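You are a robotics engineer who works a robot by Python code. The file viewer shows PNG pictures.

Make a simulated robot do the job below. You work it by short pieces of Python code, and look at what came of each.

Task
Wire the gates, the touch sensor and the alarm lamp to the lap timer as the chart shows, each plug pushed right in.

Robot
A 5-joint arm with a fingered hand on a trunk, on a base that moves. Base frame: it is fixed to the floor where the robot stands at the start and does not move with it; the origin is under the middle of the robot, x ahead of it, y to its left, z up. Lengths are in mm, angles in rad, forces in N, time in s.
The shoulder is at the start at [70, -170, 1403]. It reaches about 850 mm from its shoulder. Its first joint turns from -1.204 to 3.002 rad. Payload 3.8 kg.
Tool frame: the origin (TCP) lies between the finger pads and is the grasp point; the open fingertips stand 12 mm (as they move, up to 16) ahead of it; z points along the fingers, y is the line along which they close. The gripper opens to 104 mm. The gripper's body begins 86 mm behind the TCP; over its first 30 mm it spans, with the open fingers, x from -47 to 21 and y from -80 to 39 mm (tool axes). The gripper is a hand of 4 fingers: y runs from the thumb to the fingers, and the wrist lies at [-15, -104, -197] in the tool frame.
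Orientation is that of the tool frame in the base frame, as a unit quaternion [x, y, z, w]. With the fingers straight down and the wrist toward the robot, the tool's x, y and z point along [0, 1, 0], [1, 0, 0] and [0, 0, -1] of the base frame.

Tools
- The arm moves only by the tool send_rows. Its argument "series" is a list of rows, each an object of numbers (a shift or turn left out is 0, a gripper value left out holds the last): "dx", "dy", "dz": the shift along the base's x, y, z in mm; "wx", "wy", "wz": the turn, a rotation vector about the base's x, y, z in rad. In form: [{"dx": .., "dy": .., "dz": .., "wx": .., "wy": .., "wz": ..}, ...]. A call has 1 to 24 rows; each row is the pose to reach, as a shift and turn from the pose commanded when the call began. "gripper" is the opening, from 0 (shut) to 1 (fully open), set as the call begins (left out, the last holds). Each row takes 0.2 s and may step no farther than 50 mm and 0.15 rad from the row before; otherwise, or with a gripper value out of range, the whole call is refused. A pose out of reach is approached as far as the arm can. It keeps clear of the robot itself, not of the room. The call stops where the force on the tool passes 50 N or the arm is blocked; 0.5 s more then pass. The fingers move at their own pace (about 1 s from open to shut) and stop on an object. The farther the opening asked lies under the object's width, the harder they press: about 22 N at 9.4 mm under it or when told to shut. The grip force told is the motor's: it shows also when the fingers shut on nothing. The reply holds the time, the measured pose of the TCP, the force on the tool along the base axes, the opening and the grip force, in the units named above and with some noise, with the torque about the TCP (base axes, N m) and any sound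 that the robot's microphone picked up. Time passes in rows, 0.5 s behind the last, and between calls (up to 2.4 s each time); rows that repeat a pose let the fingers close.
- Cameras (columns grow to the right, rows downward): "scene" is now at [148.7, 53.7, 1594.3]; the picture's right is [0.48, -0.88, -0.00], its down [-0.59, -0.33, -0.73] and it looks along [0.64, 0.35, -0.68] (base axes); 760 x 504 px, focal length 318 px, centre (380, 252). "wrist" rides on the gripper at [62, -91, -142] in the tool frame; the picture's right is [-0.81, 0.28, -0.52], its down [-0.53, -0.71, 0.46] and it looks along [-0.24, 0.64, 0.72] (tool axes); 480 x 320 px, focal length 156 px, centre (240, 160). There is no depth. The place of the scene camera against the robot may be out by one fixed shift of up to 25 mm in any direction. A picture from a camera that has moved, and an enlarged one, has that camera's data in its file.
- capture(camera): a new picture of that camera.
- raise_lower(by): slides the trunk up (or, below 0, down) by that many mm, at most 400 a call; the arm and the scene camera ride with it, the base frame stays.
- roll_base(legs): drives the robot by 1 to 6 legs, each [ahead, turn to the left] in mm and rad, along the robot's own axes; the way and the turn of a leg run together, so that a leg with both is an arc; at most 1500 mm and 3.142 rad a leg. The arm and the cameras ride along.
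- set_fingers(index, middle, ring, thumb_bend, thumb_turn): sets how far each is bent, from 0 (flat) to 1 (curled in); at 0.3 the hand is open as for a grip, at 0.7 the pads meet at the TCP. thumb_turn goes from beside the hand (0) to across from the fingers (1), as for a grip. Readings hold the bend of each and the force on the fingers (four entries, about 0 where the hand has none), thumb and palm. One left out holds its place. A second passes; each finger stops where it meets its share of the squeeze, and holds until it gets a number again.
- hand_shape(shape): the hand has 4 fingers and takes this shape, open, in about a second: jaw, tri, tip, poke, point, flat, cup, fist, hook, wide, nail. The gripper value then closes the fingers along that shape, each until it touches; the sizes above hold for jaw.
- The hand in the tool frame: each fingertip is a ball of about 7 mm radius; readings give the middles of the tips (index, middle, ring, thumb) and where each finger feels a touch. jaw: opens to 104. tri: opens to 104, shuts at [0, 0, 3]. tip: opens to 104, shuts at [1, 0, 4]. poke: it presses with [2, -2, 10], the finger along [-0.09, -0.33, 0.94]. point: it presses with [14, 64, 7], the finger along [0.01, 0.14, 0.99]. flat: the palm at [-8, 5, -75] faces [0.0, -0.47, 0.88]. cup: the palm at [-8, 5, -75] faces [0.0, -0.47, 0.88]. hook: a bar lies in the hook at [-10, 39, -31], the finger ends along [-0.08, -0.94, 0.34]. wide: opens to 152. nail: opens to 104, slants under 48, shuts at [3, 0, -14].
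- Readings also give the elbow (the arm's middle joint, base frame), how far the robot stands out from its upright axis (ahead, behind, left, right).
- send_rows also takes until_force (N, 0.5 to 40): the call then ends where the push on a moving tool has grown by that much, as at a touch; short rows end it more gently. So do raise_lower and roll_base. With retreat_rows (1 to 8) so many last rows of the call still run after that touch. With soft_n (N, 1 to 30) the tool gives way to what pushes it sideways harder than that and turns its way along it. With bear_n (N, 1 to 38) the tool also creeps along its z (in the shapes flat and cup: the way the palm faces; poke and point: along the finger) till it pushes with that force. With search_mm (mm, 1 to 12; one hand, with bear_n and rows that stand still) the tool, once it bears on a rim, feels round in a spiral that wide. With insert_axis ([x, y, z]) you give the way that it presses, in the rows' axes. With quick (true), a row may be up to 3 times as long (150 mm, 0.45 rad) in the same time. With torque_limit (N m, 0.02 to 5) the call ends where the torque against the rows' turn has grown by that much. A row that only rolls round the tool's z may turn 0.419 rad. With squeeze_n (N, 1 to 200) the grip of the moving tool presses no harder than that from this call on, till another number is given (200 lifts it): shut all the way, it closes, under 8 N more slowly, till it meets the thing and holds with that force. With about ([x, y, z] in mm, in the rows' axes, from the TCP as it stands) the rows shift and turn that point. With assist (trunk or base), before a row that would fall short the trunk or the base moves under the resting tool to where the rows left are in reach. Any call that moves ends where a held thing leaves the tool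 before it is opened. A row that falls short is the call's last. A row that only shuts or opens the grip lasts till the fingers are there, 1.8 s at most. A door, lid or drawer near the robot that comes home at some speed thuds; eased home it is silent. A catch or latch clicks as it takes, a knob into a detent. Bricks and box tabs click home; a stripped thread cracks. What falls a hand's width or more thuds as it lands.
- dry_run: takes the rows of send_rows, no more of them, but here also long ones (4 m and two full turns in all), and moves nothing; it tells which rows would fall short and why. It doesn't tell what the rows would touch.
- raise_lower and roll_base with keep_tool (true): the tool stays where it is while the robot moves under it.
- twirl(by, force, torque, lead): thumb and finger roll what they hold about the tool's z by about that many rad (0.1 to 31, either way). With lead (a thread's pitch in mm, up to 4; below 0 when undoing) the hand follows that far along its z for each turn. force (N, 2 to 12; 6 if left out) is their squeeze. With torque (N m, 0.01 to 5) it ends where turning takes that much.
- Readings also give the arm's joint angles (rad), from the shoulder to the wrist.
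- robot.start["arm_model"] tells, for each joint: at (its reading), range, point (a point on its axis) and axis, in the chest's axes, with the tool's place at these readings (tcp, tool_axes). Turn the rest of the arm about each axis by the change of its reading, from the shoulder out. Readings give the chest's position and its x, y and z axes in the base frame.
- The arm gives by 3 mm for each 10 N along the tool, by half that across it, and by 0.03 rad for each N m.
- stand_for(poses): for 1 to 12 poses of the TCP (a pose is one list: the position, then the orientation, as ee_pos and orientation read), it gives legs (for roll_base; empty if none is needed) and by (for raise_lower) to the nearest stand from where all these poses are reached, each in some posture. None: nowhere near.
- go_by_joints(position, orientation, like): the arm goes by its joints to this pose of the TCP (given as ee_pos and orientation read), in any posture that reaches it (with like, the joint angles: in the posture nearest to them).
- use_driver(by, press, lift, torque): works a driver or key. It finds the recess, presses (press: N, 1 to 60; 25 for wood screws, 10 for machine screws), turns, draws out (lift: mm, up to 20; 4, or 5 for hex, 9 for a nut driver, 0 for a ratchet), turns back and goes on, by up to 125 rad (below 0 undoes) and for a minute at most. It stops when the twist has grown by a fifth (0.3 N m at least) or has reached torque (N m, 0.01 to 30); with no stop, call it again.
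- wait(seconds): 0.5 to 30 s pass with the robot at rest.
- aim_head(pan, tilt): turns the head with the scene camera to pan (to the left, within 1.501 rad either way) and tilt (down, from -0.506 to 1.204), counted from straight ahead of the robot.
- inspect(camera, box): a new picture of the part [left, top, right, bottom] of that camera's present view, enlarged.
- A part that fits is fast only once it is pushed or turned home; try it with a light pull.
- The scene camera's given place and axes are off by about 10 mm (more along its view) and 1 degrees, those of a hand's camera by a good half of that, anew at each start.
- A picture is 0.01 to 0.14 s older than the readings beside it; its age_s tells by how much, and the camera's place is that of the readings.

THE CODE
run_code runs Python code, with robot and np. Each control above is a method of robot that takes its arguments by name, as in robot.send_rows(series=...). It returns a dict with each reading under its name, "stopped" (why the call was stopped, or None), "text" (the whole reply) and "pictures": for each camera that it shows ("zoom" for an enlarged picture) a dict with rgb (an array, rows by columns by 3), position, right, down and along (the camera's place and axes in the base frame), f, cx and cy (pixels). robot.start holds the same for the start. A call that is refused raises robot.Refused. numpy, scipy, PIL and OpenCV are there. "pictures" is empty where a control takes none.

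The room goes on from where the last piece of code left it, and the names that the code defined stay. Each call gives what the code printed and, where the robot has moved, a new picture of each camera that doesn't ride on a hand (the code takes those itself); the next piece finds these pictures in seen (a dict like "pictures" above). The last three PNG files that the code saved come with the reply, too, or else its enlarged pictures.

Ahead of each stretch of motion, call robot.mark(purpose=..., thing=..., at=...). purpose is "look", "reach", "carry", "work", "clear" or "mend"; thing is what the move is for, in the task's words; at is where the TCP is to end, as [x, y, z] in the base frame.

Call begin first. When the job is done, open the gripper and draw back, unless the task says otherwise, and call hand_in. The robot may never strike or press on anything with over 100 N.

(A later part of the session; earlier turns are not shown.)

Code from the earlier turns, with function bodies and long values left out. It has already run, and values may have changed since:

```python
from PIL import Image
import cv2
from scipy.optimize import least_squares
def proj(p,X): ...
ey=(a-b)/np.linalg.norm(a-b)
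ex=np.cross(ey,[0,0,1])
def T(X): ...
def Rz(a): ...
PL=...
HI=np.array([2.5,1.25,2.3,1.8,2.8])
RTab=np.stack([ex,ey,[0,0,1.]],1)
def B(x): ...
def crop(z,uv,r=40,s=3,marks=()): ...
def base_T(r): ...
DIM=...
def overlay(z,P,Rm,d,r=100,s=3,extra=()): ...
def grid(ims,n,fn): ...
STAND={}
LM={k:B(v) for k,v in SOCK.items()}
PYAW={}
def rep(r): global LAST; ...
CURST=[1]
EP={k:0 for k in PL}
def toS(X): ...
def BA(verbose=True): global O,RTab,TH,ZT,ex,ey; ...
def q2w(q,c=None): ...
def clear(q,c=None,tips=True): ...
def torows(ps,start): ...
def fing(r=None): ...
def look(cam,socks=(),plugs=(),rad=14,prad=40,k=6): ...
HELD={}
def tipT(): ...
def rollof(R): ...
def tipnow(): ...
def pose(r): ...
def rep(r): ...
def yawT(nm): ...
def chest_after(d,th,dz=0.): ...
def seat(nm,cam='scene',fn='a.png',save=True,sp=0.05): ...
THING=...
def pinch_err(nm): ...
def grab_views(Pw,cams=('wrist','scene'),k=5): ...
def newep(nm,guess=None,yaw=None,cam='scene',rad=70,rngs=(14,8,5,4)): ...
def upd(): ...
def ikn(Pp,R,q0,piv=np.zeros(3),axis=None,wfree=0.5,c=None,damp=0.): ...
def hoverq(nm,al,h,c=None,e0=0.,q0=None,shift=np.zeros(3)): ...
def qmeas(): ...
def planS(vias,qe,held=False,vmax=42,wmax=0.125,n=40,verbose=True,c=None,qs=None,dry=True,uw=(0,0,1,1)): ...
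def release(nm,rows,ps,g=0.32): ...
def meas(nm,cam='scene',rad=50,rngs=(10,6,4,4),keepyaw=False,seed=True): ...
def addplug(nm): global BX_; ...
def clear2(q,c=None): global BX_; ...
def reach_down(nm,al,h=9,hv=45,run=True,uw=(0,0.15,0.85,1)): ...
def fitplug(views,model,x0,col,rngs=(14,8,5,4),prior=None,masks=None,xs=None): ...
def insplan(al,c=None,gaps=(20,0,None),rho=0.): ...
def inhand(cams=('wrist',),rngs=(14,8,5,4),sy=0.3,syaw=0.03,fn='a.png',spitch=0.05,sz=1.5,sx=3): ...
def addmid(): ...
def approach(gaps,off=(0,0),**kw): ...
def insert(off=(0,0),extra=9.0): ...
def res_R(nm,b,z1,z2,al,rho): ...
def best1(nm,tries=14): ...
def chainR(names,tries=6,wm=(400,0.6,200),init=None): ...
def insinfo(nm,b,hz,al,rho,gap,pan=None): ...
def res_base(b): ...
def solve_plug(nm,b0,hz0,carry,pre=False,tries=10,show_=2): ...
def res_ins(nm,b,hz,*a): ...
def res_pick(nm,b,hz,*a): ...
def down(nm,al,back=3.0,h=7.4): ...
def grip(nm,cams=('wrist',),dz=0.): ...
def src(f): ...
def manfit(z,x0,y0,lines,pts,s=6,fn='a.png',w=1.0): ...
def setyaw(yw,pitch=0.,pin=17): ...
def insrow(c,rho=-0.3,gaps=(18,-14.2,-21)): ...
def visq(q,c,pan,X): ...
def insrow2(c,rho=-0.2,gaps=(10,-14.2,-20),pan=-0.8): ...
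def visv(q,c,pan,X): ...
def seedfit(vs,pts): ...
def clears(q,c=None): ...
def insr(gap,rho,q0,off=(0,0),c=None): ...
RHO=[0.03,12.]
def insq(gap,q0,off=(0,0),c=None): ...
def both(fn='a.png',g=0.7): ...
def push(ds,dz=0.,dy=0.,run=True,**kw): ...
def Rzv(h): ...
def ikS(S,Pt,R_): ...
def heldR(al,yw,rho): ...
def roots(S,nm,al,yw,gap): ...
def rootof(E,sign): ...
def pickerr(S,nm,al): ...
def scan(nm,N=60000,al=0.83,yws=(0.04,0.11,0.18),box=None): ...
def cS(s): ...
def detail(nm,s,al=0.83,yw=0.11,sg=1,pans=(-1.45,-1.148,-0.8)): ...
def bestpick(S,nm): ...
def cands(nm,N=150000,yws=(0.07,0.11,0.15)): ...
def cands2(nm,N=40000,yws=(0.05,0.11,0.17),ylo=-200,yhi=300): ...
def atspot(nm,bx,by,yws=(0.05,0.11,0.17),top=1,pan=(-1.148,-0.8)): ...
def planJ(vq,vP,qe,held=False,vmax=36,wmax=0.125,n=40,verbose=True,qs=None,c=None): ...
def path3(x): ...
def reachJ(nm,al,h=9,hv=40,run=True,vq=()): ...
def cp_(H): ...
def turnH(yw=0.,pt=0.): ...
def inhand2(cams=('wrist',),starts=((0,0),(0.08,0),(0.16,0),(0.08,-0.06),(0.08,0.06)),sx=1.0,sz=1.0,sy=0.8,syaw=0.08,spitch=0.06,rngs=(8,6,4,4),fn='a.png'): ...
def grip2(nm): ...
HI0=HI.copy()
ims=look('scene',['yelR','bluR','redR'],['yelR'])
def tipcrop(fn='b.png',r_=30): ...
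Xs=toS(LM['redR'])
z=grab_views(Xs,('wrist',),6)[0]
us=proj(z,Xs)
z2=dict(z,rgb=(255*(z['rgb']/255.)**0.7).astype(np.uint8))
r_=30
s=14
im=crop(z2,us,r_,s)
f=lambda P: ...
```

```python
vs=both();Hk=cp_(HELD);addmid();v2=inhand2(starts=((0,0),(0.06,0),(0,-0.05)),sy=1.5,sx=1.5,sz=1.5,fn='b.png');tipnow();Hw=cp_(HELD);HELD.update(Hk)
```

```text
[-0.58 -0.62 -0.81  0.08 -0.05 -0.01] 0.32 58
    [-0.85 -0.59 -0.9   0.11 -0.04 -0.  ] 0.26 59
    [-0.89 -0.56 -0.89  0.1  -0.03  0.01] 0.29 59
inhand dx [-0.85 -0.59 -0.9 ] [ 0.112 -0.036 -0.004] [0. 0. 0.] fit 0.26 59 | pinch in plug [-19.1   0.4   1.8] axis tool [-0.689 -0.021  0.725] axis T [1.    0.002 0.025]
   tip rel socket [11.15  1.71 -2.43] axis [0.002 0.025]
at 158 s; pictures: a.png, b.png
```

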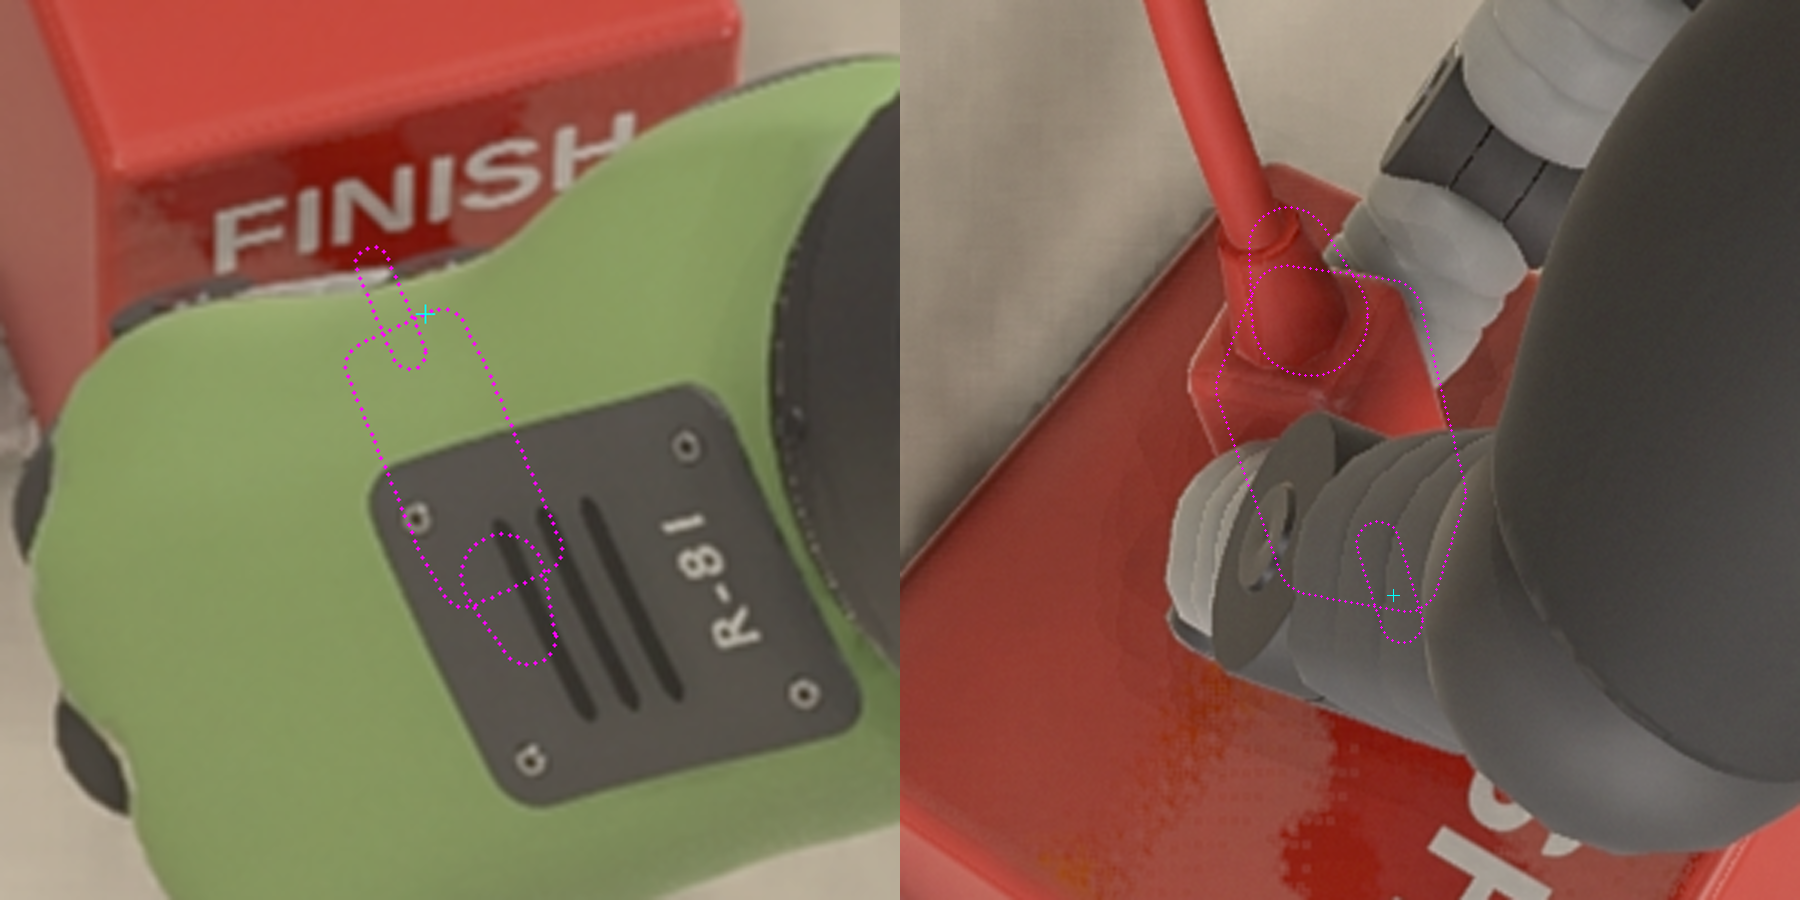

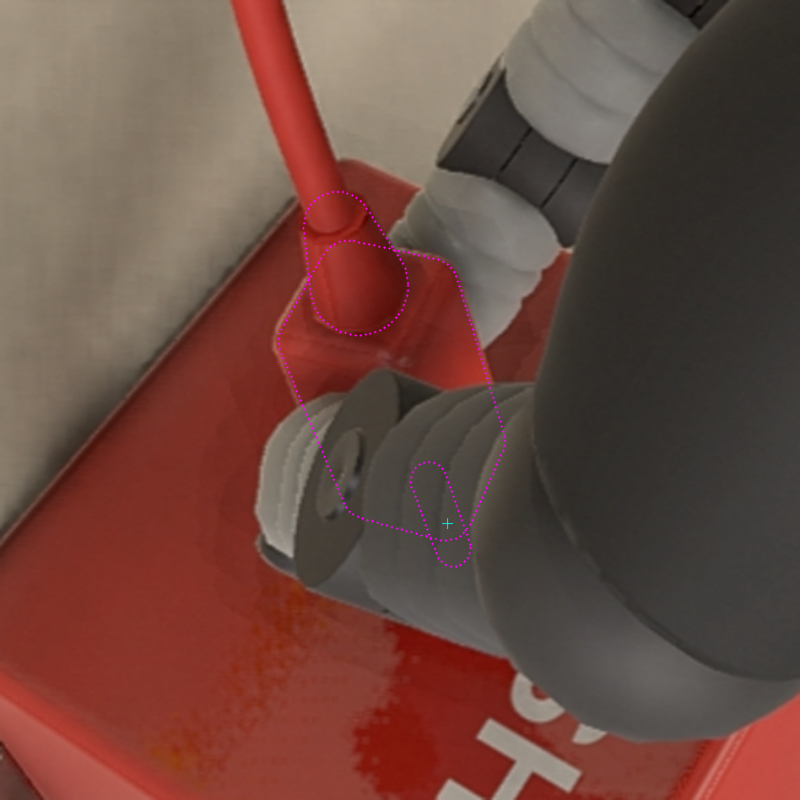

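```python
t=push([1.0,2.5,4.2,5.8,7.2,8.2],dz=2.6,dy=-1.8,until_force=13)
```

```text
t 159.6 stop None | T [ 302.5 -396.2   41.5] F [-16.4   0.2   2.9] w 12.2 gf 22.2 q [-0.695  1.098  1.344  0.084 -0.108] base [-357.81  -214.587    0.829] hz 551.9
    ['touch: [[2.4, 5.6, 3.8], -, -, [2.7, -8.7, 1.9]]', "joints allow a turn about the tool's z of: [0.0, 0.0]", 'heard: snap']
   tips [[1.5, 7.4, 2.7], [-8.0, -2.2, -59.3], [-24.9, -4.3, -66.5], [4.5, -13.4, 2.2]] bend [0.7, 1.0, 1.0, 0.64, 1.0] ff [22.8, 0.0, 0.1, 0.1, 23.7, 0.0]
   tip rel socket [16.95  1.04 -1.94] axis [-0.002 -0.014]
at 160 s; pictures: scene
```

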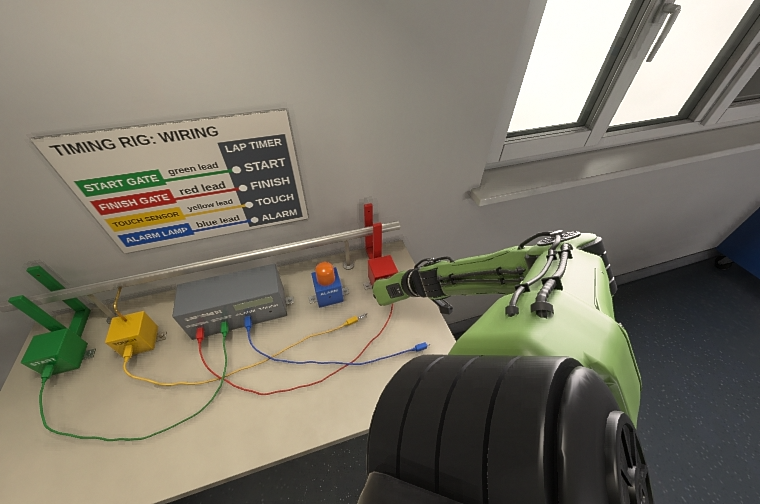

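```python
def pull2(d,dz=0.,dy=0.):
    global _lat
    q=qmeas();st=q2w(q);X0=st[0]+st[1]@tipT();a=HELD['R'][:,0];aw=st[1]@a;ps=[];r0=rollof(st[1])
    for u in (0.45,0.85,1,1,1):
        q=least_squares(lambda q:(lambda P,R:np.r_[5*(P+R@tipT()-X0+u*(ex*d-np.array([0,0,dz])-ey*dy)),100*(R@a-aw),RHO[1]*(rollof(R)-r0)])(*q2w(q)),q).x;ps.append(q2w(q))
    rep(robot.send_rows(series=torows(ps,st)));fing();tipnow();print('   mean force T',(RTab.T@np.array(LAST['mean force'])).round(1))
pull2(10.3,dz=-0.7,dy=1.0)
```

```text
t 160.7 stop None | T [ 300.2 -396.4   41.2] F [ 2.6 -0.3  2.4] w 11.8 gf 22.0 q [-0.721  1.115  1.403 -0.007 -0.127] base [-355.158 -214.752    0.829] hz 550.5
    ['mean force: [2.79, 0.89, 2.27]', 'touch: [[1.7, 4.4, 2.6], -, -, [2.0, -9.1, 1.7]]', "joints allow a turn about the tool's z of: [0.0, 0.0]"]
   tips [[0.7, 8.3, 3.3], [-8.0, -2.2, -59.3], [-24.9, -4.3, -66.5], [3.4, -13.4, 1.9]] bend [0.7, 1.0, 1.0, 0.64, 1.0] ff [20.0, 0.1, 0.0, 0.0, 20.9, 0.0]
   tip rel socket [14.6   0.64 -2.03] axis [-0.002 -0.012]
   mean force T [ 2.9 -0.3  2.3]
at 161 s; pictures: scene
```

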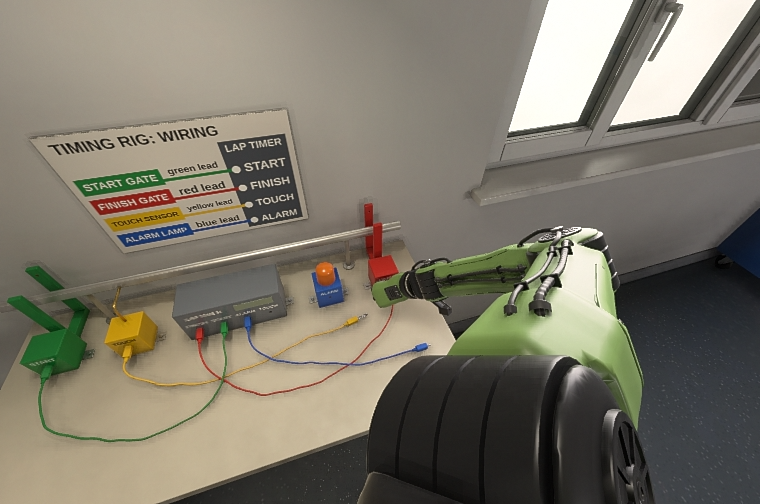

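```python
addplug('redR');b0,hz0=base_T(LAST);print(b0,PL['yelR'],yawT('yelR'),PL['bluR'],yawT('bluR'))
for o in atspot('yelR',b0[0],b0[1],yws=(-0.02,0.07,0.16),top=10): print(o)
print()
for o in atspot('bluR',b0[0],b0[1],yws=(-0.02,0.07,0.16),top=6): print(o)
for h in (0.95,1.0,1.05,1.1,1.15,1.2):
    o=[]
    for hz in np.arange(400,600,4.):
        q,e=pickerr(np.array([[b0[0],b0[1],h,hz]]),'yelR',0.82)
        if abs(e[0])<0.012: o.append((hz,q[0].round(2).tolist()))
    print(h,o[:1])
```

```text
[-355.158 -214.752    0.829] (np.float64(251.95130953866152), np.float64(-282.0394300535968), -1) -1.3640321017939772 (np.float64(127.94024639187461), np.float64(-426.69814477673987), -1) -1.5469642244855502
(np.float64(0.92), [0.98, 442.0], [0.05, 0.14], [0.82, 0.0, 0.12], ((4.9, 0), -1.148), [-0.38, 0.89, 1.98, -0.7, -0.01])
(np.float64(1.01), [1.0, 442.0], [0.01, 0.1], [0.8, -20.0, 0.04], ((4.4, 2), -0.8), [-0.39, 0.92, 1.99, -0.74, 0.01])
(np.float64(1.03), [1.02, 442.0], [-0.03, 0.05], [0.82, 0.0, 0.08], ((3.2, 0), -0.8), [-0.41, 0.95, 2.0, -0.78, 0.03])
(np.float64(1.05), [1.0, 454.0], [0.0, 0.1], [0.82, -20.0, 0.08], ((6.3, 2), -0.8), [-0.38, 0.88, 1.96, -0.72, -0.04])
(np.float64(1.05), [1.02, 454.0], [-0.03, 0.06], [0.84, 0.0, 0.12], ((4.6, 0), -0.8), [-0.4, 0.91, 1.97, -0.76, -0.02])
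(np.float64(1.08), [0.98, 430.0], [0.05, 0.14], [0.8, 0.0, 0.08], ((3.2, 0), -1.148), [-0.39, 0.94, 2.01, -0.73, 0.04])
(np.float64(1.08), [0.96, 442.0], [0.09, 0.19], [0.8, -20.0, 0.08], ((5.3, 2), -1.148), [-0.36, 0.86, 1.97, -0.66, -0.03])
(np.float64(1.13), [1.02, 466.0], [-0.04, 0.06], [0.8, 0.0, 0.12], ((5.9, 0), -0.8), [-0.38, 0.86, 1.93, -0.74, -0.07])
(np.float64(1.14), [0.94, 442.0], [0.13, 0.24], [0.82, 0.0, 0.16], ((4.6, 2), -1.148), [-0.34, 0.83, 1.96, -0.61, -0.04])
(np.float64(1.15), [0.98, 454.0], [0.04, 0.15], [0.84, 0.0, 0.16], ((6.4, 0), -1.148), [-0.36, 0.85, 1.95, -0.68, -0.06])

(np.float64(2.19), [0.92, 538.0], [-0.23, -0.14], [0.78, -100.0, 0.0], ((0.2, 2), -0.8), [-0.54, 0.92, 1.7, -0.48, -0.16])
(np.float64(2.24), [0.94, 538.0], [-0.28, -0.2], [0.8, -100.0, 0.0], ((0.1, 0), -0.8), [-0.55, 0.93, 1.71, -0.53, -0.17])
(np.float64(2.3), [0.92, 502.0], [-0.29, -0.22], [0.82, -70.0, 0.0], ((-3.5, 0), -0.8), [-0.61, 1.06, 1.83, -0.6, -0.04])
(np.float64(2.36), [0.92, 526.0], [-0.25, -0.17], [0.82, -100.0, 0.0], ((-0.8, 2), -0.8), [-0.56, 0.96, 1.74, -0.52, -0.13])
(np.float64(2.39), [0.9, 502.0], [-0.24, -0.17], [0.78, -70.0, 0.0], ((-3.9, 2), -0.8), [-0.59, 1.04, 1.82, -0.56, -0.05])
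(np.float64(2.4), [0.92, 514.0], [-0.27, -0.19], [0.78, -70.0, 0.0], ((-1.8, 2), -0.8), [-0.58, 1.01, 1.79, -0.56, -0.09])
0.95 []
1.0 []
1.05 [(np.float64(416.0), [-0.5, 1.05, 1.96, -1.73, 0.96])]
1.1 [(np.float64(440.0), [-0.57, 1.04, 1.9, -1.67, 1.04])]
1.15 [(np.float64(464.0), [-0.62, 1.01, 1.84, -1.62, 1.11])]
1.2 [(np.float64(480.0), [-0.68, 1.01, 1.79, -1.57, 1.18])]
at 161 s; pictures: none, as the robot has not moved
```

```python
im=meas('yelR');Image.fromarray(im).save('a.png')
for h,hz in ((1.03,412),(1.04,420),(1.05,420),(1.05,428),(1.06,430),(1.08,440)):
    s=np.array([b0[0]-0.7,b0[1],h,hz]);als=np.arange(0.72,0.9,0.005);es=[pickerr(s[None],'yelR',al)[1][0] for al in als];al=als[np.argmin(np.abs(es))]
    print(h,hz,round(al,3),pickerr(s[None],'yelR',al)[0][0].round(2),[detail('yelR',s,al,yw,pans=(-1.148,))[1:] for yw in (0.0,0.12)])
```

```text
yelR scene T [ 251.9 -281.7    6.6] moved [-0.   0.3  0. ] yaw -1.361 fit 0.22 137 
1.03 412 0.81 [-0.46  1.03  1.97 -1.73  0.92] [[None, None], [(-0.02, [-0.49, 1.15, 2.07, -0.82, 0.26], (-7.8, 0)), (0.04, [-0.47, 1.2, 1.94, -0.66, 0.34], (2.9, 4, 13))]]
1.04 420 0.8 [-0.48  1.03  1.96 -1.71  0.95] [[None, None], [(-0.03, [-0.5, 1.14, 2.06, -0.81, 0.26], (-8.3, 0)), (0.03, [-0.48, 1.19, 1.92, -0.65, 0.34], (2.8, 4, 13))]]
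1.05 420 0.815 [-0.49  1.03  1.95 -1.72  0.96] [[None, None], [(-0.06, [-0.5, 1.14, 2.06, -0.85, 0.24], (-8.9, 0)), (-0.0, [-0.49, 1.19, 1.93, -0.68, 0.33], (1.7, 4, 13))]]
1.05 428 0.795 [-0.5   1.02  1.94 -1.69  0.97] [[None, None], [(-0.04, [-0.5, 1.12, 2.04, -0.81, 0.25], (-8.6, 0)), (0.02, [-0.48, 1.17, 1.9, -0.64, 0.33], (2.5, 4, 13))]]
1.06 430 0.8 [-0.51  1.03  1.93 -1.69  0.99] [[None, None], [(-0.06, [-0.51, 1.12, 2.04, -0.83, 0.24], (-9.4, 0)), (-0.0, [-0.49, 1.18, 1.9, -0.66, 0.33], (1.8, 4, 13))]]
1.08 440 0.8 [-0.54  1.02  1.91 -1.66  1.02] [[(-0.12, [-0.61, 1.24, 2.0, -0.7, 0.29], (-10.4, 0)), None], [(-0.1, [-0.52, 1.11, 2.02, -0.84, 0.22], (-10.1, 0)), (-0.04, [-0.51, 1.17, 1.88, -0.67, 0.31], (1.0, 4, 13))]]
at 161 s; pictures: a.png
```

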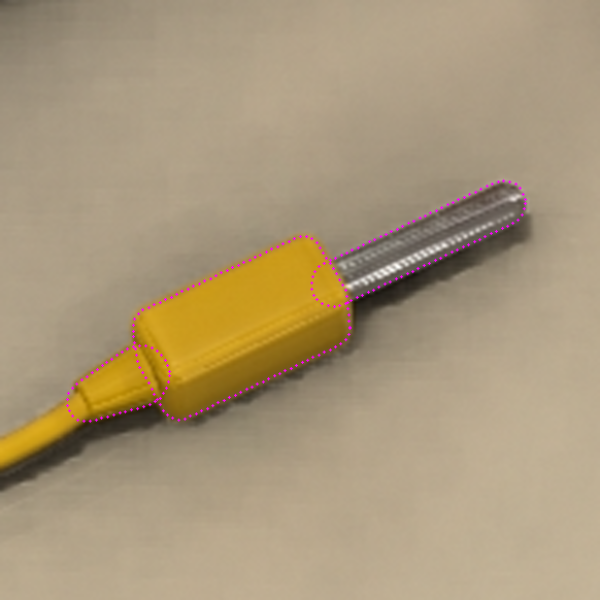

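```python
HI[1]=1.35
for al in (0.84,0.88,0.92):
  for hz in (420,440,460):
    hs=np.arange(0.95,1.3,0.005);es=[pickerr(np.array([[b0[0]-0.7,b0[1],h,hz]]),'yelR',al)[1][0] for h in hs];h=hs[np.nanargmin(np.abs(es))];s=np.array([b0[0]-0.7,b0[1],h,hz])
    print(al,hz,round(h,3),pickerr(s[None],'yelR',al)[0][0].round(2))
    for dh in (0,-0.08):
        print('      ',dh,[[(d[0],d[1][1],d[2]) if d else None for d in detail('yelR',s+[0,0,dh,0],al,yw,pans=(-1.148,))[1:]] for yw in (0.0,0.12)])
```

```text
0.84 420 1.07 [-0.52  1.05  1.95 -1.73  0.98]
       0 [[(-0.15, 1.3, (-11.3, 0)), (-0.1, 1.33, (2.5, 4, 13))], [(-0.11, 1.14, (-9.2, 0)), (-0.06, 1.21, (0.2, 4, 13))]]
       -0.08 [[(0.02, 1.09, (1.1, 2)), (0.09, 1.11, (6.4, 4, 13))], [(0.01, 0.97, (-0.8, 0)), (0.1, 1.03, (4.3, 4, 13))]]
0.84 440 1.11 [-0.57  1.03  1.9  -1.68  1.04]
       0 [[(-0.2, 1.26, (-12.1, 0)), (-0.16, 1.3, (2.2, 4, 13))], [(-0.18, 1.1, (-9.0, 0)), (-0.12, 1.18, (-0.5, 4, 13))]]
       -0.08 [[(-0.05, 1.07, (-0.3, 0)), (0.02, 1.11, (4.5, 4, 13))], [(-0.07, 0.95, (-3.7, 0)), (0.01, 1.02, (1.8, 4, 13))]]
0.84 460 1.16 [-0.63  1.03  1.84 -1.63  1.11]
       0 [[(-0.26, 1.23, (-13.0, 0)), (-0.22, 1.29, (1.9, 4, 13))], [(-0.26, 1.08, (-7.5, 0)), (-0.2, 1.17, (-0.8, 4, 13))]]
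       -0.08 [[(-0.14, 1.07, (-4.7, 0)), (-0.07, 1.11, (2.9, 4, 13))], [(-0.17, 0.94, (-5.4, 0)), (-0.08, 1.02, (-0.1, 4, 13))]]
0.88 420 1.095 [-0.54  1.05  1.94 -1.75  0.99]
       0 [[(-0.22, 1.3, (-11.3, 0)), None], [(-0.2, 1.12, (-6.8, 0)), (-0.14, 1.21, (-0.5, 4, 13))]]
       -0.08 [[(-0.07, 1.09, (-0.3, 0)), (-0.01, 1.13, (3.9, 4, 13))], [(-0.09, 0.96, (-2.6, 0)), (-0.0, 1.03, (1.0, 4, 13))]]
0.88 440 1.14 [-0.6   1.04  1.88 -1.71  1.06]
       0 [[(-0.28, 1.27, (-11.1, 0)), None], [(-0.28, 1.09, (-4.8, 0)), (-0.21, 1.19, (-0.7, 4, 13))]]
       -0.08 [[(-0.15, 1.08, (-3.5, 0)), (-0.09, 1.13, (2.9, 4, 13))], [(-0.19, 0.93, (-3.3, 0)), (-0.09, 1.03, (-0.2, 4, 13))]]
0.88 460 1.19 [-0.66  1.03  1.83 -1.66  1.13]
       0 [[(-0.34, 1.24, (-10.1, 0)), (-0.3, 1.31, (2.2, 4, 13))], [(-0.36, 1.06, (-1.3, 0)), (-0.28, 1.17, (-0.8, 4, 13))]]
       -0.08 [[(-0.23, 1.07, (-5.7, 0)), (-0.17, 1.13, (2.4, 4, 13))], [(-0.31, 0.91, (-1.1, 0)), (-0.19, 1.02, (-0.6, 4, 13))]]
0.92 420 1.125 [-0.58  1.06  1.92 -1.77  1.01]
       0 [[None, None], [(-0.29, 1.11, (-2.2, 0)), (-0.23, 1.22, (-0.6, 4, 13))]]
       -0.08 [[(-0.17, 1.1, (-2.6, 0)), (-0.11, 1.16, (2.9, 4, 13))], [(-0.22, 0.93, (-1.2, 0)), (-0.11, 1.04, (-0.2, 4, 13))]]
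0.92 440 1.17 [-0.63  1.05  1.87 -1.73  1.07]
       0 [[(-0.35, 1.28, (-7.8, 0)), None], [(-0.38, 1.07, (1.8, 0)), (-0.3, 1.19, (-0.5, 4, 13))]]
       -0.08 [[(-0.24, 1.09, (-3.8, 0)), (-0.18, 1.15, (2.6, 4, 13))], [(-0.35, 0.89, (2.2, 0)), (-0.2, 1.02, (-0.5, 4, 13))]]
0.92 460 1.22 [-0.68  1.03  1.81 -1.68  1.14]
       0 [[(-0.41, 1.24, (-5.6, 0)), None], [(-0.47, 1.03, (5.3, 12)), (-0.37, 1.16, (-0.2, 4, 13))]]
       -0.08 [[(-0.32, 1.07, (-3.8, 0)), (-0.26, 1.14, (2.5, 4, 13))], [None, (-0.3, 1.0, (-0.4, 4, 13))]]
at 161 s; pictures: none, as the robot has not moved
```

```python
HI[:]=HI0
hT,hzT=1.085,432.;b0,hz0=base_T(LAST);cY=chest_after(0,hT-b0[2],hzT-551.7);print(pickerr(np.array([[b0[0]-0.7,b0[1],hT,hzT]]),'yelR',0.83)[1])
qh,Ph,Rh=hoverq('yelR',0.83,28,cY);print(T(Ph).round(),'now',T(q2w(qh)[0]).round(),clear(qh),clear(qh,cY))
q0=qmeas();P,R=q2w(q0);q1=ikn(P-R[:,2]*30+[0,0,18],R,q0);print((RTab.T@R[:,2]).round(2),q1.round(2))
rows,ps=planJ([q1],[P-R[:,2]*26+[0,0,12],P-R[:,2]*60+[0,0,40]],qh,vmax=30)
```

```text
[0.002]
hover turn [-0.051 -0.021 -0.   ] [-0.52  1.07  1.98 -1.8   0.97]
[ 251. -276.   39.] now [ 216. -427.  159.] (108.0, 4, 4) (27.2, 9, 11)
[ 0.74 -0.21 -0.64] [-0.95  1.41  1.7  -0.42  0.21]
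   [ 300. -396.   41.] (-6.5, 9, 18)  [-0.72  1.11  1.4  -0.01 -0.13] z [ 0.74 -0.21 -0.64] y [-0.02  0.94 -0.33]
   [ 292. -394.   53.] (-1.0, 9, 18)  [-0.79  1.2   1.52 -0.16 -0.01] z [ 0.7  -0.28 -0.65] y [ 0.02  0.92 -0.38]
   [ 284. -393.   67.] (6.0, 5, 18)  [-0.85  1.28  1.64 -0.37  0.14] z [ 0.66 -0.39 -0.65] y [ 0.11  0.9  -0.43]
   [ 275. -392.   82.] (17.9, 5, 18)  [-0.88  1.33  1.75 -0.59  0.3 ] z [ 0.6  -0.5  -0.62] y [ 0.26  0.86 -0.44]
   [ 265. -394.   98.] (33.4, 5, 18)  [-0.87  1.34  1.85 -0.82  0.45] z [ 0.53 -0.6  -0.6 ] y [ 0.43  0.8  -0.42]
   [ 253. -398.  114.] (51.5, 5, 18)  [-0.81  1.29  1.92 -1.06  0.56] z [ 0.43 -0.69 -0.59] y [ 0.63  0.69 -0.35]
   [ 241. -404.  130.] (71.4, 5, 18)  [-0.71  1.19  1.98 -1.33  0.66] z [ 0.29 -0.76 -0.58] y [ 0.83  0.5  -0.25]
   [ 228. -415.  146.] (91.2, 4, 4)  [-0.6   1.12  1.99 -1.59  0.81] z [ 0.11 -0.79 -0.61] y [ 0.97  0.23 -0.11]
   [ 216. -427.  159.] (108.0, 4, 4)  [-0.52  1.07  1.98 -1.8   0.97] z [-0.03 -0.77 -0.63] y [ 1.   -0.05  0.01]
end mismatch 0.0 max dq 0.05 min clear (-5.8, 9, 18)
16 rows: every row is in reach
at 161 s; pictures: scene
```

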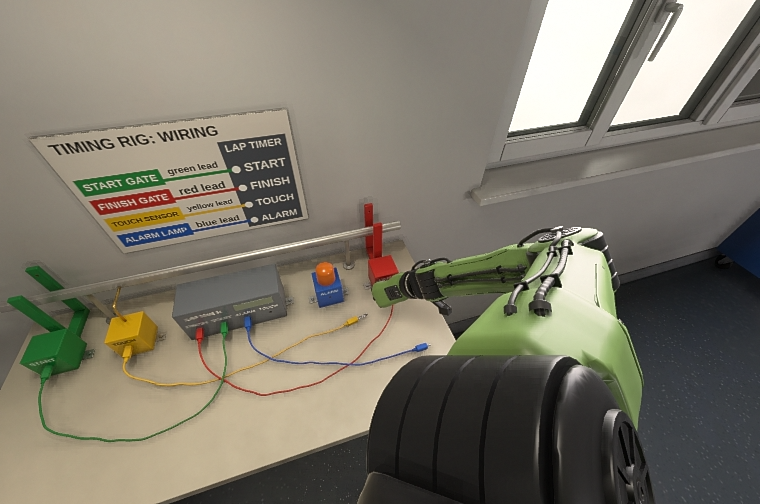

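```python
r=release('redR',rows,ps);fing()
qn=qmeas();b0,hz0=base_T(LAST);print([clear(qn,chest_after(0,(hT-b0[2])*u,0)) for u in (0,0.5,1)],clear(qn,chest_after(0,hT-b0[2],hzT-hz0)),T(q2w(qn,chest_after(0,hT-b0[2],hzT-hz0))[0]).round())
robot.mark(purpose='reach',thing=THING['yelR'],at=B([PL['yelR'][0],PL['yelR'][1],8]).tolist())
r=rep(robot.roll_base(legs=[[0,float(hT-b0[2])]]));CURST[0]=9;STAND[9]=STAND[8].copy()
ims=look('scene',['yelR','bluR'],[]);ims.append(cv2.resize(seat('redR',save=False),(360,360)));grid(ims,3,'a.png')
```

```text
t 165.9 stop None | T [ 214.6 -427.2  157.4] F [ 0.3  0.3 -0.8] w 32.6 gf 0.1 q [-0.524  1.065  1.984 -1.805  0.965] base [-355.473 -214.725    0.829] hz 550.5
    ["joints allow a turn about the tool's z of: [0.0, 0.0]"]
   err T [-1.31 -0.35 -1.3 ] [-0.001  0.004  0.003]
   tips [[0.4, 24.2, 3.9], [-8.8, -3.6, -47.0], [-24.9, -7.1, -55.1], [-0.2, -25.3, 3.1]] bend [0.56, 0.93, 0.95, 0.56, 1.0] ff [0.0, 0.1, 0.0, 0.0, 0.0, 0.1]
[(107.7, 4, 4), (88.4, 1, 5), (59.7, 4, 5)] (27.1, 9, 11) [ 250. -276.   39.]
t 167.5 stop None | T [ 250.1 -273.9  158.8] F [-0.1  0.1  0.5] w 32.6 gf 0.0 q [-0.525  1.066  1.986 -1.806  0.967] base [-355.367 -214.227    1.088] hz 550.5
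s26 yelR off px [0.  0.3] [16.0, 9.0, 48.0, 85.0] 
s26 bluR off px [134.6  19.1] [495.0, 140.0, 69.0, 78.0] REJECTED
numpy/_core/fromnumeric.py:3860: RuntimeWarning: Mean of empty slice.
  return _methods._mean(a, axis=axis, dtype=dtype,
numpy/_core/_methods.py:144: RuntimeWarning: invalid value encountered in scalar divide
  ret = ret.dtype.type(ret / rcount)
Traceback (most recent call last):
  File "code168", line 5, in <module>
    ims=look('scene',['yelR','bluR'],[]);ims.append(cv2.resize(seat('redR',save=False),(360,360)));grid(ims,3,'a.png')
                                                               ~~~~^^^^^^^^^^^^^^^^^^^
  File "code52", line 10, in seat
    if best is None or m/n**2<best[1]/best[2]**2: best=(x,m,n)
                       ~^~~~~
ZeroDivisionError: float division by zero
at 168 s; pictures: scene, 740_zoom.png, 741_zoom.png, 743_zoom.png
```

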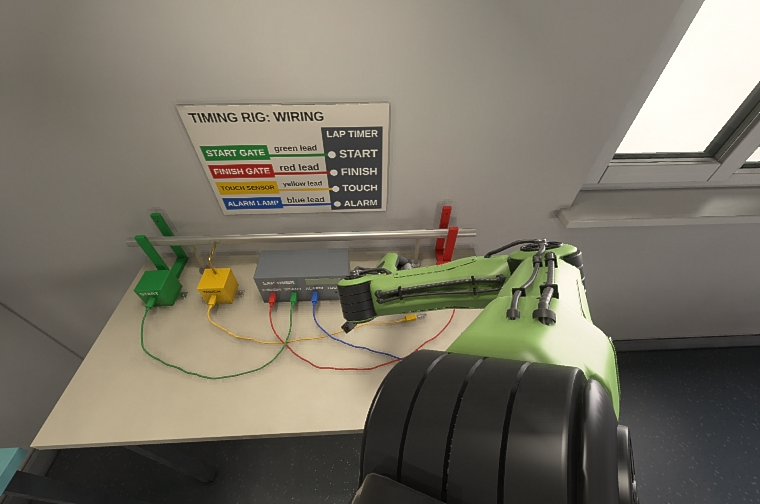

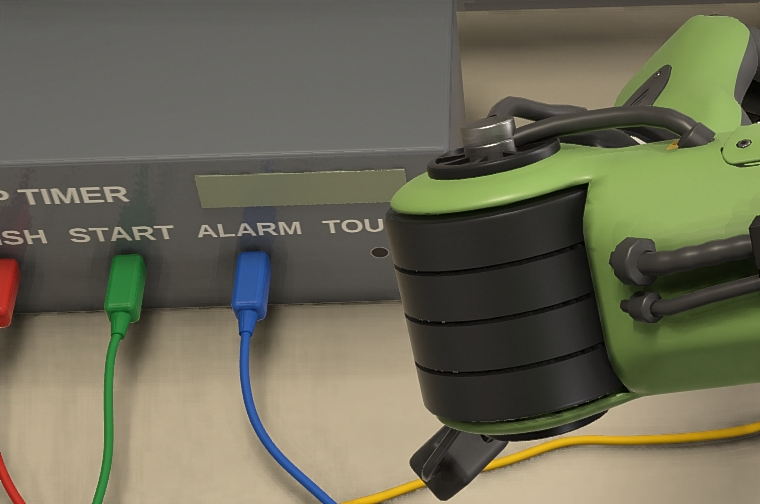

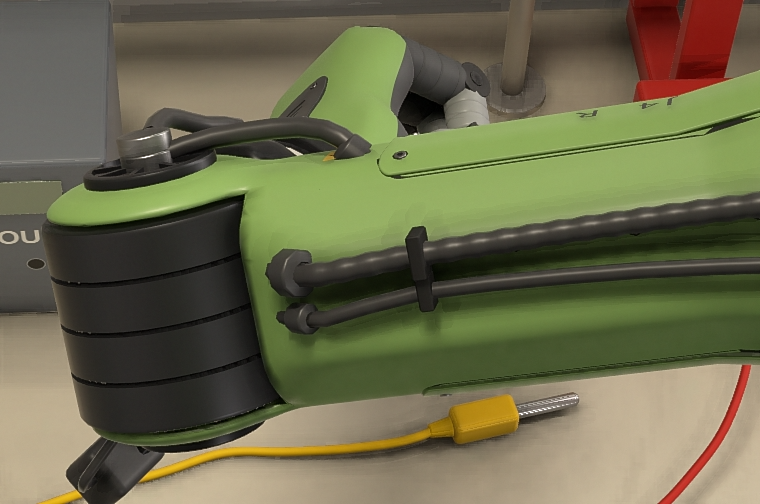

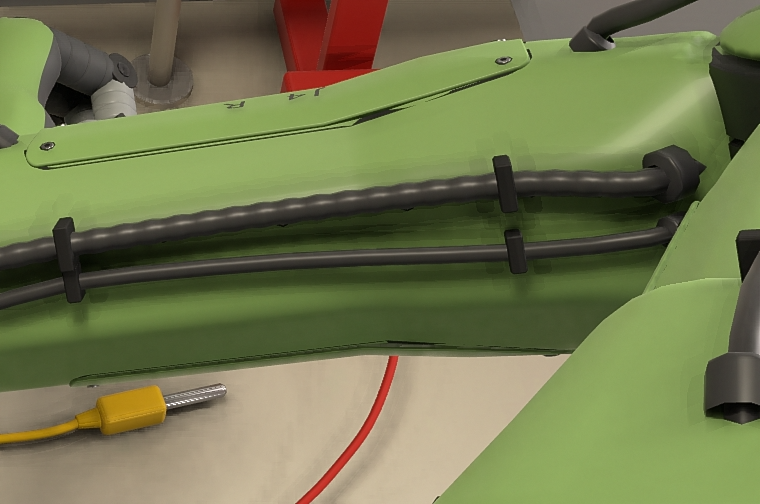

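```python
BA(False);im=meas('yelR')
z=grab_views(toS(LM['redR'])-ex*15,('wrist',),5)[0];Image.fromarray(cv2.resize((255*(z['rgb']/255.)**0.7).astype(np.uint8),None,fx=2,fy=2)).save('b.png')
b0,hz0=base_T(LAST);print([(hz,round(float(pickerr(np.array([[*b0,hz]]),'yelR',0.83)[1][0]),3)) for hz in (428,432,436)])
r=rep(robot.raise_lower(by=float(433-hz0)));fing();pinch_err('yelR')
def plugview(nm,fn='a.png'):
    k=f'P{nm}{EP[nm]}';z=grab_views(toS(LM[k]),('wrist',),4)[0];Rp=Rz(PYAW[k]);z2=dict(z,rgb=(255*(z['rgb']/255.)**0.7).astype(np.uint8))
    Image.fromarray(overlay(z2,toS(LM[k])+Rp[:,0]*14.55,Rp,DIM[nm[:3]],r=150,s=3)).save(fn)
plugview('yelR')
```

```text
yelR scene T [ 252.  -281.8    6.6] moved [0.  0.3 0. ] yaw -1.37 fit 0.2 64 
[(428, -0.026), (432, -0.008), (436, 0.01)]
t 169.2 stop None | T [ 250.5 -273.7   41. ] F [-0.8 -0.3  0. ] w 32.6 gf 0.1 q [-0.525  1.066  1.984 -1.806  0.967] base [-354.388 -213.984    1.088] hz 433.6
   tips [[0.4, 24.2, 3.9], [-8.8, -3.6, -47.0], [-24.9, -7.1, -55.1], [-0.2, -25.3, 3.1]] bend [0.56, 0.93, 0.95, 0.56, 1.0] ff [0.0, 0.0, 0.0, 0.0, 0.1, 0.1]
   pinch in plug frame [-5.04 -0.14 31.78] pinch line [-0.017  1.     0.004]
at 169 s; pictures: scene, b.png, a.png
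```

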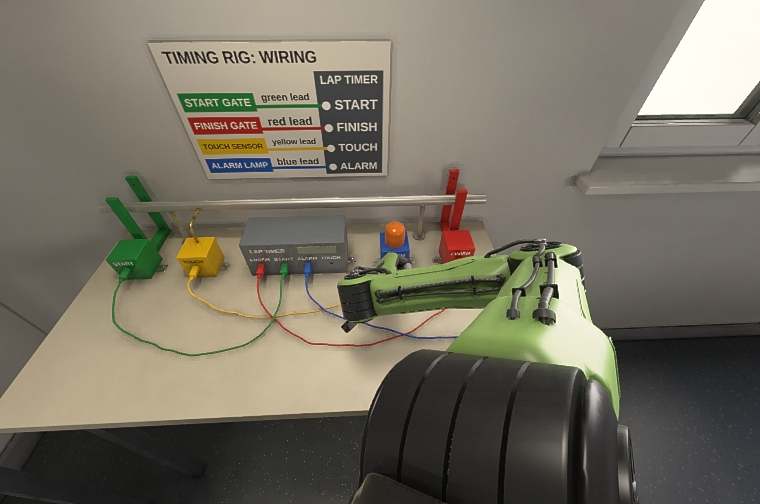

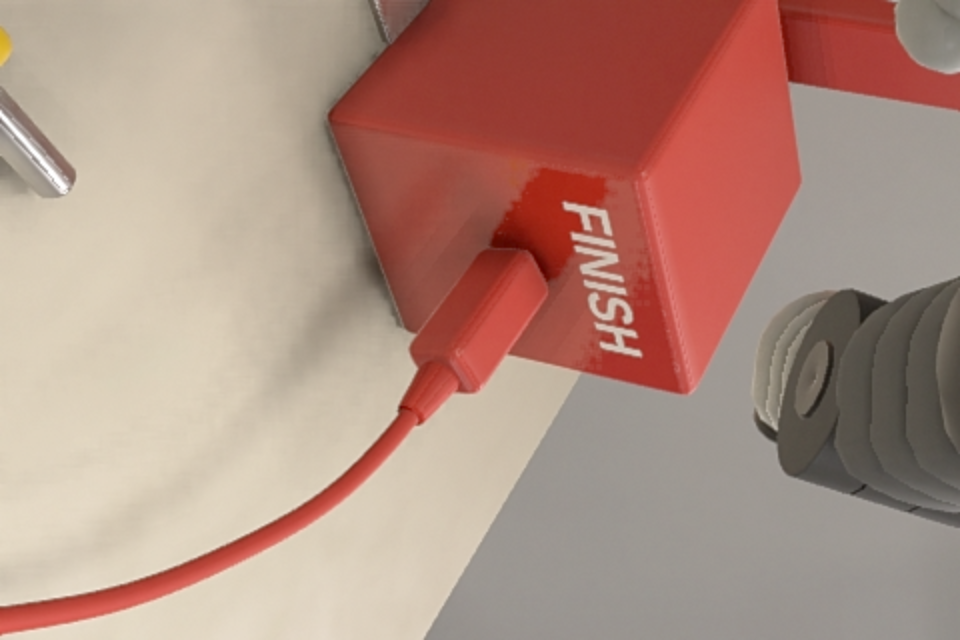

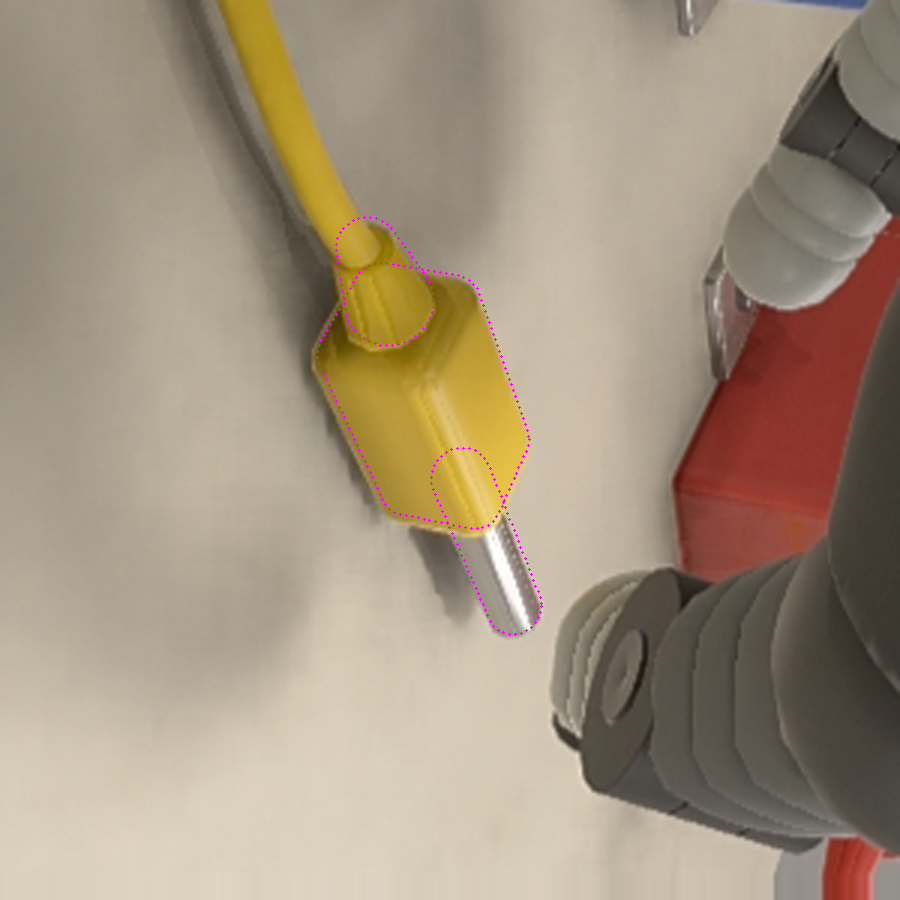

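```python
down('yelR',0.83,back=4.0,h=7.8);vs=grip2('yelR')
```

```text
t 171.6 stop None | T [ 251.6 -274.9   10.2] F [ 0.2  0.4 -0.3] w 32.6 gf 0.0 q [-0.517  1.012  1.913 -1.703  0.997] base [-356.278 -213.821    1.088] hz 435.2
    ["joints allow a turn about the tool's z of: [0.0, 0.0]"]
   err T [ 0.61 -0.03 -0.48] [-0.001  0.003  0.   ]
   tips [[0.4, 24.2, 3.9], [-8.8, -3.6, -47.0], [-24.9, -7.1, -55.1], [-0.2, -25.3, 3.1]] bend [0.56, 0.93, 0.95, 0.56, 1.0] ff [0.1, 0.1, 0.0, 0.0, 0.0, 0.0]
   pinch in plug frame [-3.85  0.58  0.72] pinch line [-0.     1.    -0.007]
t 173.7 stop None | T [ 251.5 -274.9   10.7] F [ 0.6 -0.1  2.2] w 6.1 gf 11.0 q [-0.517  1.012  1.913 -1.703  0.997] base [-356.502 -213.833    1.088] hz 435.2
    ['mean force: [0.33, 0.18, 0.59]', 'touch: [[2.3, 6.6, 6.1], -, -, [0.3, -8.6, 3.6]]', "joints allow a turn about the tool's z of: [0.0, 0.0]"]
   tips [[1.8, 9.1, 5.1], [-9.2, -3.1, -54.9], [-25.2, -7.6, -63.0], [-0.5, -13.5, 2.7]] bend [0.67, 0.98, 1.0, 0.65, 1.0] ff [12.0, 0.0, 0.0, 0.0, 9.9, 0.1]
   pinch in plug frame [-3.92  0.51  1.2 ] pinch line [ 0.     1.    -0.006]
    [ 0.49 -1.7  -0.01 -0.01  0.01  0.03] 0.23 59
    [ 0.67 -1.75  0.09 -0.04 -0.02  0.  ] 0.28 61
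    [ 0.63 -1.5   0.18 -0.04 -0.03  0.06] 0.37 52
    [ 0.78 -1.52  0.04 -0.06 -0.03  0.04] 0.47 58
    [ 0.5  -1.79  0.08 -0.01  0.01  0.02] 0.23 60
inhand dx [ 0.5  -1.79  0.08] [-0.01   0.009  0.019] [0. 0. 0.] fit 0.23 60 | pinch in plug [-19.6   0.6   0.9] axis tool [-0.68   0.019  0.733] axis T [ 0.218 -0.976 -0.009]
at 174 s; pictures: scene, a.png
```

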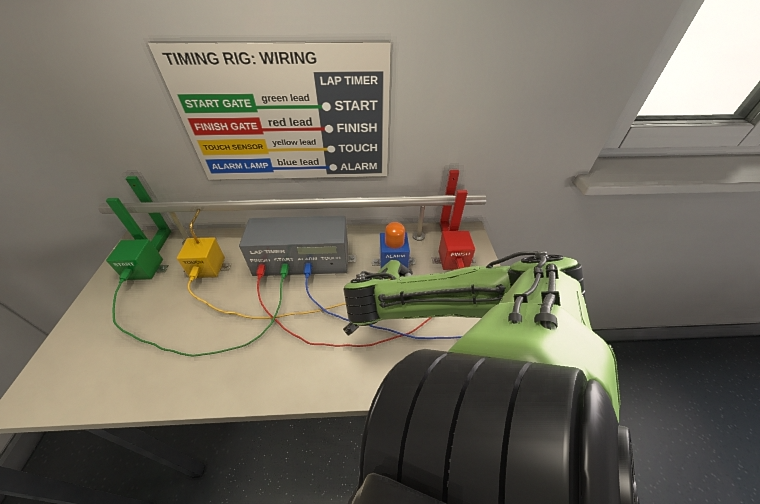

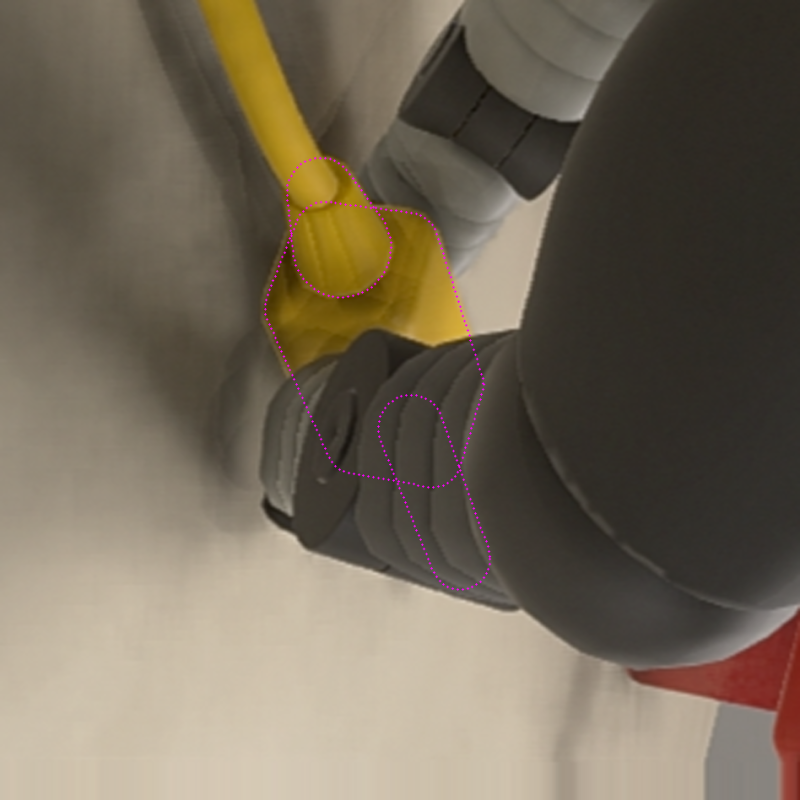

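```python
RHO[:]=[0.1,4.]
for th in (-0.10,-0.12,-0.14):
    c2=chest_after(0,th,0);q=np.array([-0.4,0.95,1.9,-0.6,0.05]);print(th)
    for g in (-37,-30.6,0,15,30,50):
        q=insq(g,q,c=c2);P,R=q2w(q,c2);aw=R@HELD['R'][:,0];tip=P+R@tipT();print('   ',g,q.round(2),'roll',round(rollof(R),2),(RTab.T@aw)[1:].round(3),visq(q,c2,-1.148,tip),visq(q,c2,-1.148,tip-20*aw),clear(q,c2),'now',T(q2w(q)[0]).round())
```

```text
-0.1
    -37 [-0.4   1.05  1.8  -0.39  0.16] roll 0.14 [0. 0.] (-5.8, 2) (-12.4, 2) (3.7, 9, 0) now [289. -16.  44.]
    -30.6 [-0.41  1.05  1.83 -0.42  0.15] roll 0.12 [0. 0.] (-4.8, 2) (-13.8, 2) (7.6, 4, 13) now [282. -17.  44.]
    0 [-0.44  1.03  1.94 -0.56  0.11] roll 0.06 [-0. -0.] (-0.8, 2) (-11.8, 2) (21.2, 5, 13) now [252. -20.  44.]
    15 [-0.45  1.01  2.   -0.62  0.08] roll 0.04 [-0. -0.] (1.4, 2) (-11.1, 2) (30.1, 5, 13) now [237. -21.  44.]
    30 [-0.46  0.99  2.05 -0.68  0.04] roll 0.01 [-0. -0.] (3.4, 2) (-9.0, 2) (31.6, 9, 11) now [222. -22.  44.]
    50 [-0.47  0.95  2.11 -0.76 -0.02] roll -0.02 [ 0. -0.] (3.7, 0) (-5.8, 2) (32.0, 5, 11) now [202. -24.  44.]
-0.12
    -37 [-0.37  1.01  1.78 -0.34  0.14] roll 0.19 [-0.  0.] (-6.3, 2) (-13.3, 2) (3.7, 9, 0) now [285.  -4.  44.]
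    -30.6 [-0.38  1.01  1.81 -0.37  0.13] roll 0.17 [-0.  0.] (-5.6, 2) (-13.8, 2) (9.3, 4, 13) now [278.  -4.  44.]
    0 [-0.42  0.99  1.93 -0.51  0.08] roll 0.11 [0. 0.] (-1.1, 2) (-13.6, 2) (21.5, 5, 13) now [248.  -8.  44.]
    15 [-0.43  0.98  1.98 -0.58  0.05] roll 0.08 [-0. -0.] (0.9, 2) (-11.2, 2) (30.2, 5, 13) now [233.  -9.  44.]
    30 [-0.44  0.95  2.03 -0.64  0.01] roll 0.05 [ 0. -0.] (3.3, 2) (-9.0, 2) (31.1, 9, 11) now [218. -11.  44.]
    50 [-0.45  0.91  2.1  -0.72 -0.05] roll 0.02 [ 0. -0.] (6.3, 2) (-6.5, 2) (31.5, 9, 11) now [198. -13.  44.]
-0.14
    -37 [-0.34  0.96  1.76 -0.28  0.12] roll 0.24 [-0.  0.] (-7.1, 2) (-11.6, 2) (3.7, 9, 0) now [280.   9.  44.]
    -30.6 [-0.35  0.97  1.79 -0.31  0.11] roll 0.23 [-0.  0.] (-6.0, 2) (-12.3, 2) (10.1, 9, 0) now [274.   8.  44.]
    0 [-0.4   0.95  1.91 -0.46  0.06] roll 0.15 [-0.  0.] (-1.7, 2) (-12.8, 2) (21.8, 5, 13) now [244.   4.  44.]
    15 [-0.41  0.94  1.97 -0.53  0.03] roll 0.12 [-0.  0.] (0.8, 2) (-11.6, 2) (30.2, 9, 11) now [229.   2.  44.]
    30 [-0.42  0.92  2.02 -0.59 -0.01] roll 0.1 [ 0. -0.] (2.8, 2) (-9.9, 2) (30.6, 9, 11) now [214.   0.  44.]
    50 [-0.43  0.88  2.09 -0.67 -0.07] roll 0.06 [ 0. -0.] (5.9, 2) (-6.4, 2) (31.0, 9, 11) now [194.  -2.  44.]
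at 174 s; pictures: none, as the robot has not moved
```

```python
c2=chest_after(0,-0.12,0);qv=insq(45,np.array([-0.45,0.91,2.1,-0.72,-0.05]),off=(-35,18),c=c2);Pv,Rv=q2w(qv);print(qv.round(2),T(Pv).round(),T(q2w(qv,c2)[0]).round())
P,R=pose(LAST);q0=qmeas();q1=ikn(P+[0,0,25],R,q0)
rows,ps=planJ([q1],[P+[0,0,50],P+RTab@[-25,40,62]],qv,held=True,vmax=36)
```

```text
[-0.58  1.18  2.17 -0.81  0.17] [207. -47.  61.] [ 223. -116.   61.]
   [ 252. -275.   11.] (-1.3, 9, 11) -0.0 [-0.51  1.01  1.9  -1.69  0.99] z [ 0.14 -0.71 -0.69] y [ 0.98  0.2  -0.01]
   [ 250. -273.   28.] (15.9, 9, 11) 17.4 [-0.54  1.05  1.96 -1.74  1.  ] z [ 0.17 -0.72 -0.67] y [0.97 0.22 0.01]
   [ 247. -265.   42.] (29.8, 9, 11) 31.2 [-0.57  1.1   2.02 -1.74  1.  ] z [ 0.22 -0.72 -0.65] y [0.96 0.29 0.01]
   [ 242. -251.   52.] (40.5, 9, 11) 41.6 [-0.62  1.15  2.09 -1.71  0.98] z [ 0.3  -0.7  -0.65] y [ 0.92  0.4  -0.01]
   [ 236. -229.   60.] (47.6, 5, 11) 49.0 [-0.68  1.22  2.17 -1.64  0.95] z [ 0.39 -0.65 -0.65] y [ 0.84  0.54 -0.04]
   [ 229. -197.   64.] (51.3, 5, 11) 53.6 [-0.75  1.33  2.23 -1.5   0.94] z [ 0.49 -0.56 -0.67] y [ 0.7   0.71 -0.08]
   [ 221. -155.   65.] (52.0, 5, 11) 54.4 [-0.88  1.56  2.25 -1.3   1.04] z [ 0.58 -0.42 -0.7 ] y [ 0.48  0.87 -0.12]
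   [ 213. -100.   64.] (50.4, 5, 11) 53.1 [-0.68  1.33  2.23 -1.08  0.53] z [ 0.67 -0.24 -0.7 ] y [ 0.19  0.97 -0.15]
   [207. -47.  61.] (48.4, 5, 11) 22.8 [-0.58  1.18  2.17 -0.81  0.17] z [ 0.74  0.   -0.67] y [-0.1   0.99 -0.11]
end mismatch 0.0 max dq 0.14 min clear (9.4, 9, 11)
14 rows: every row is in reach
at 174 s; pictures: scene
```

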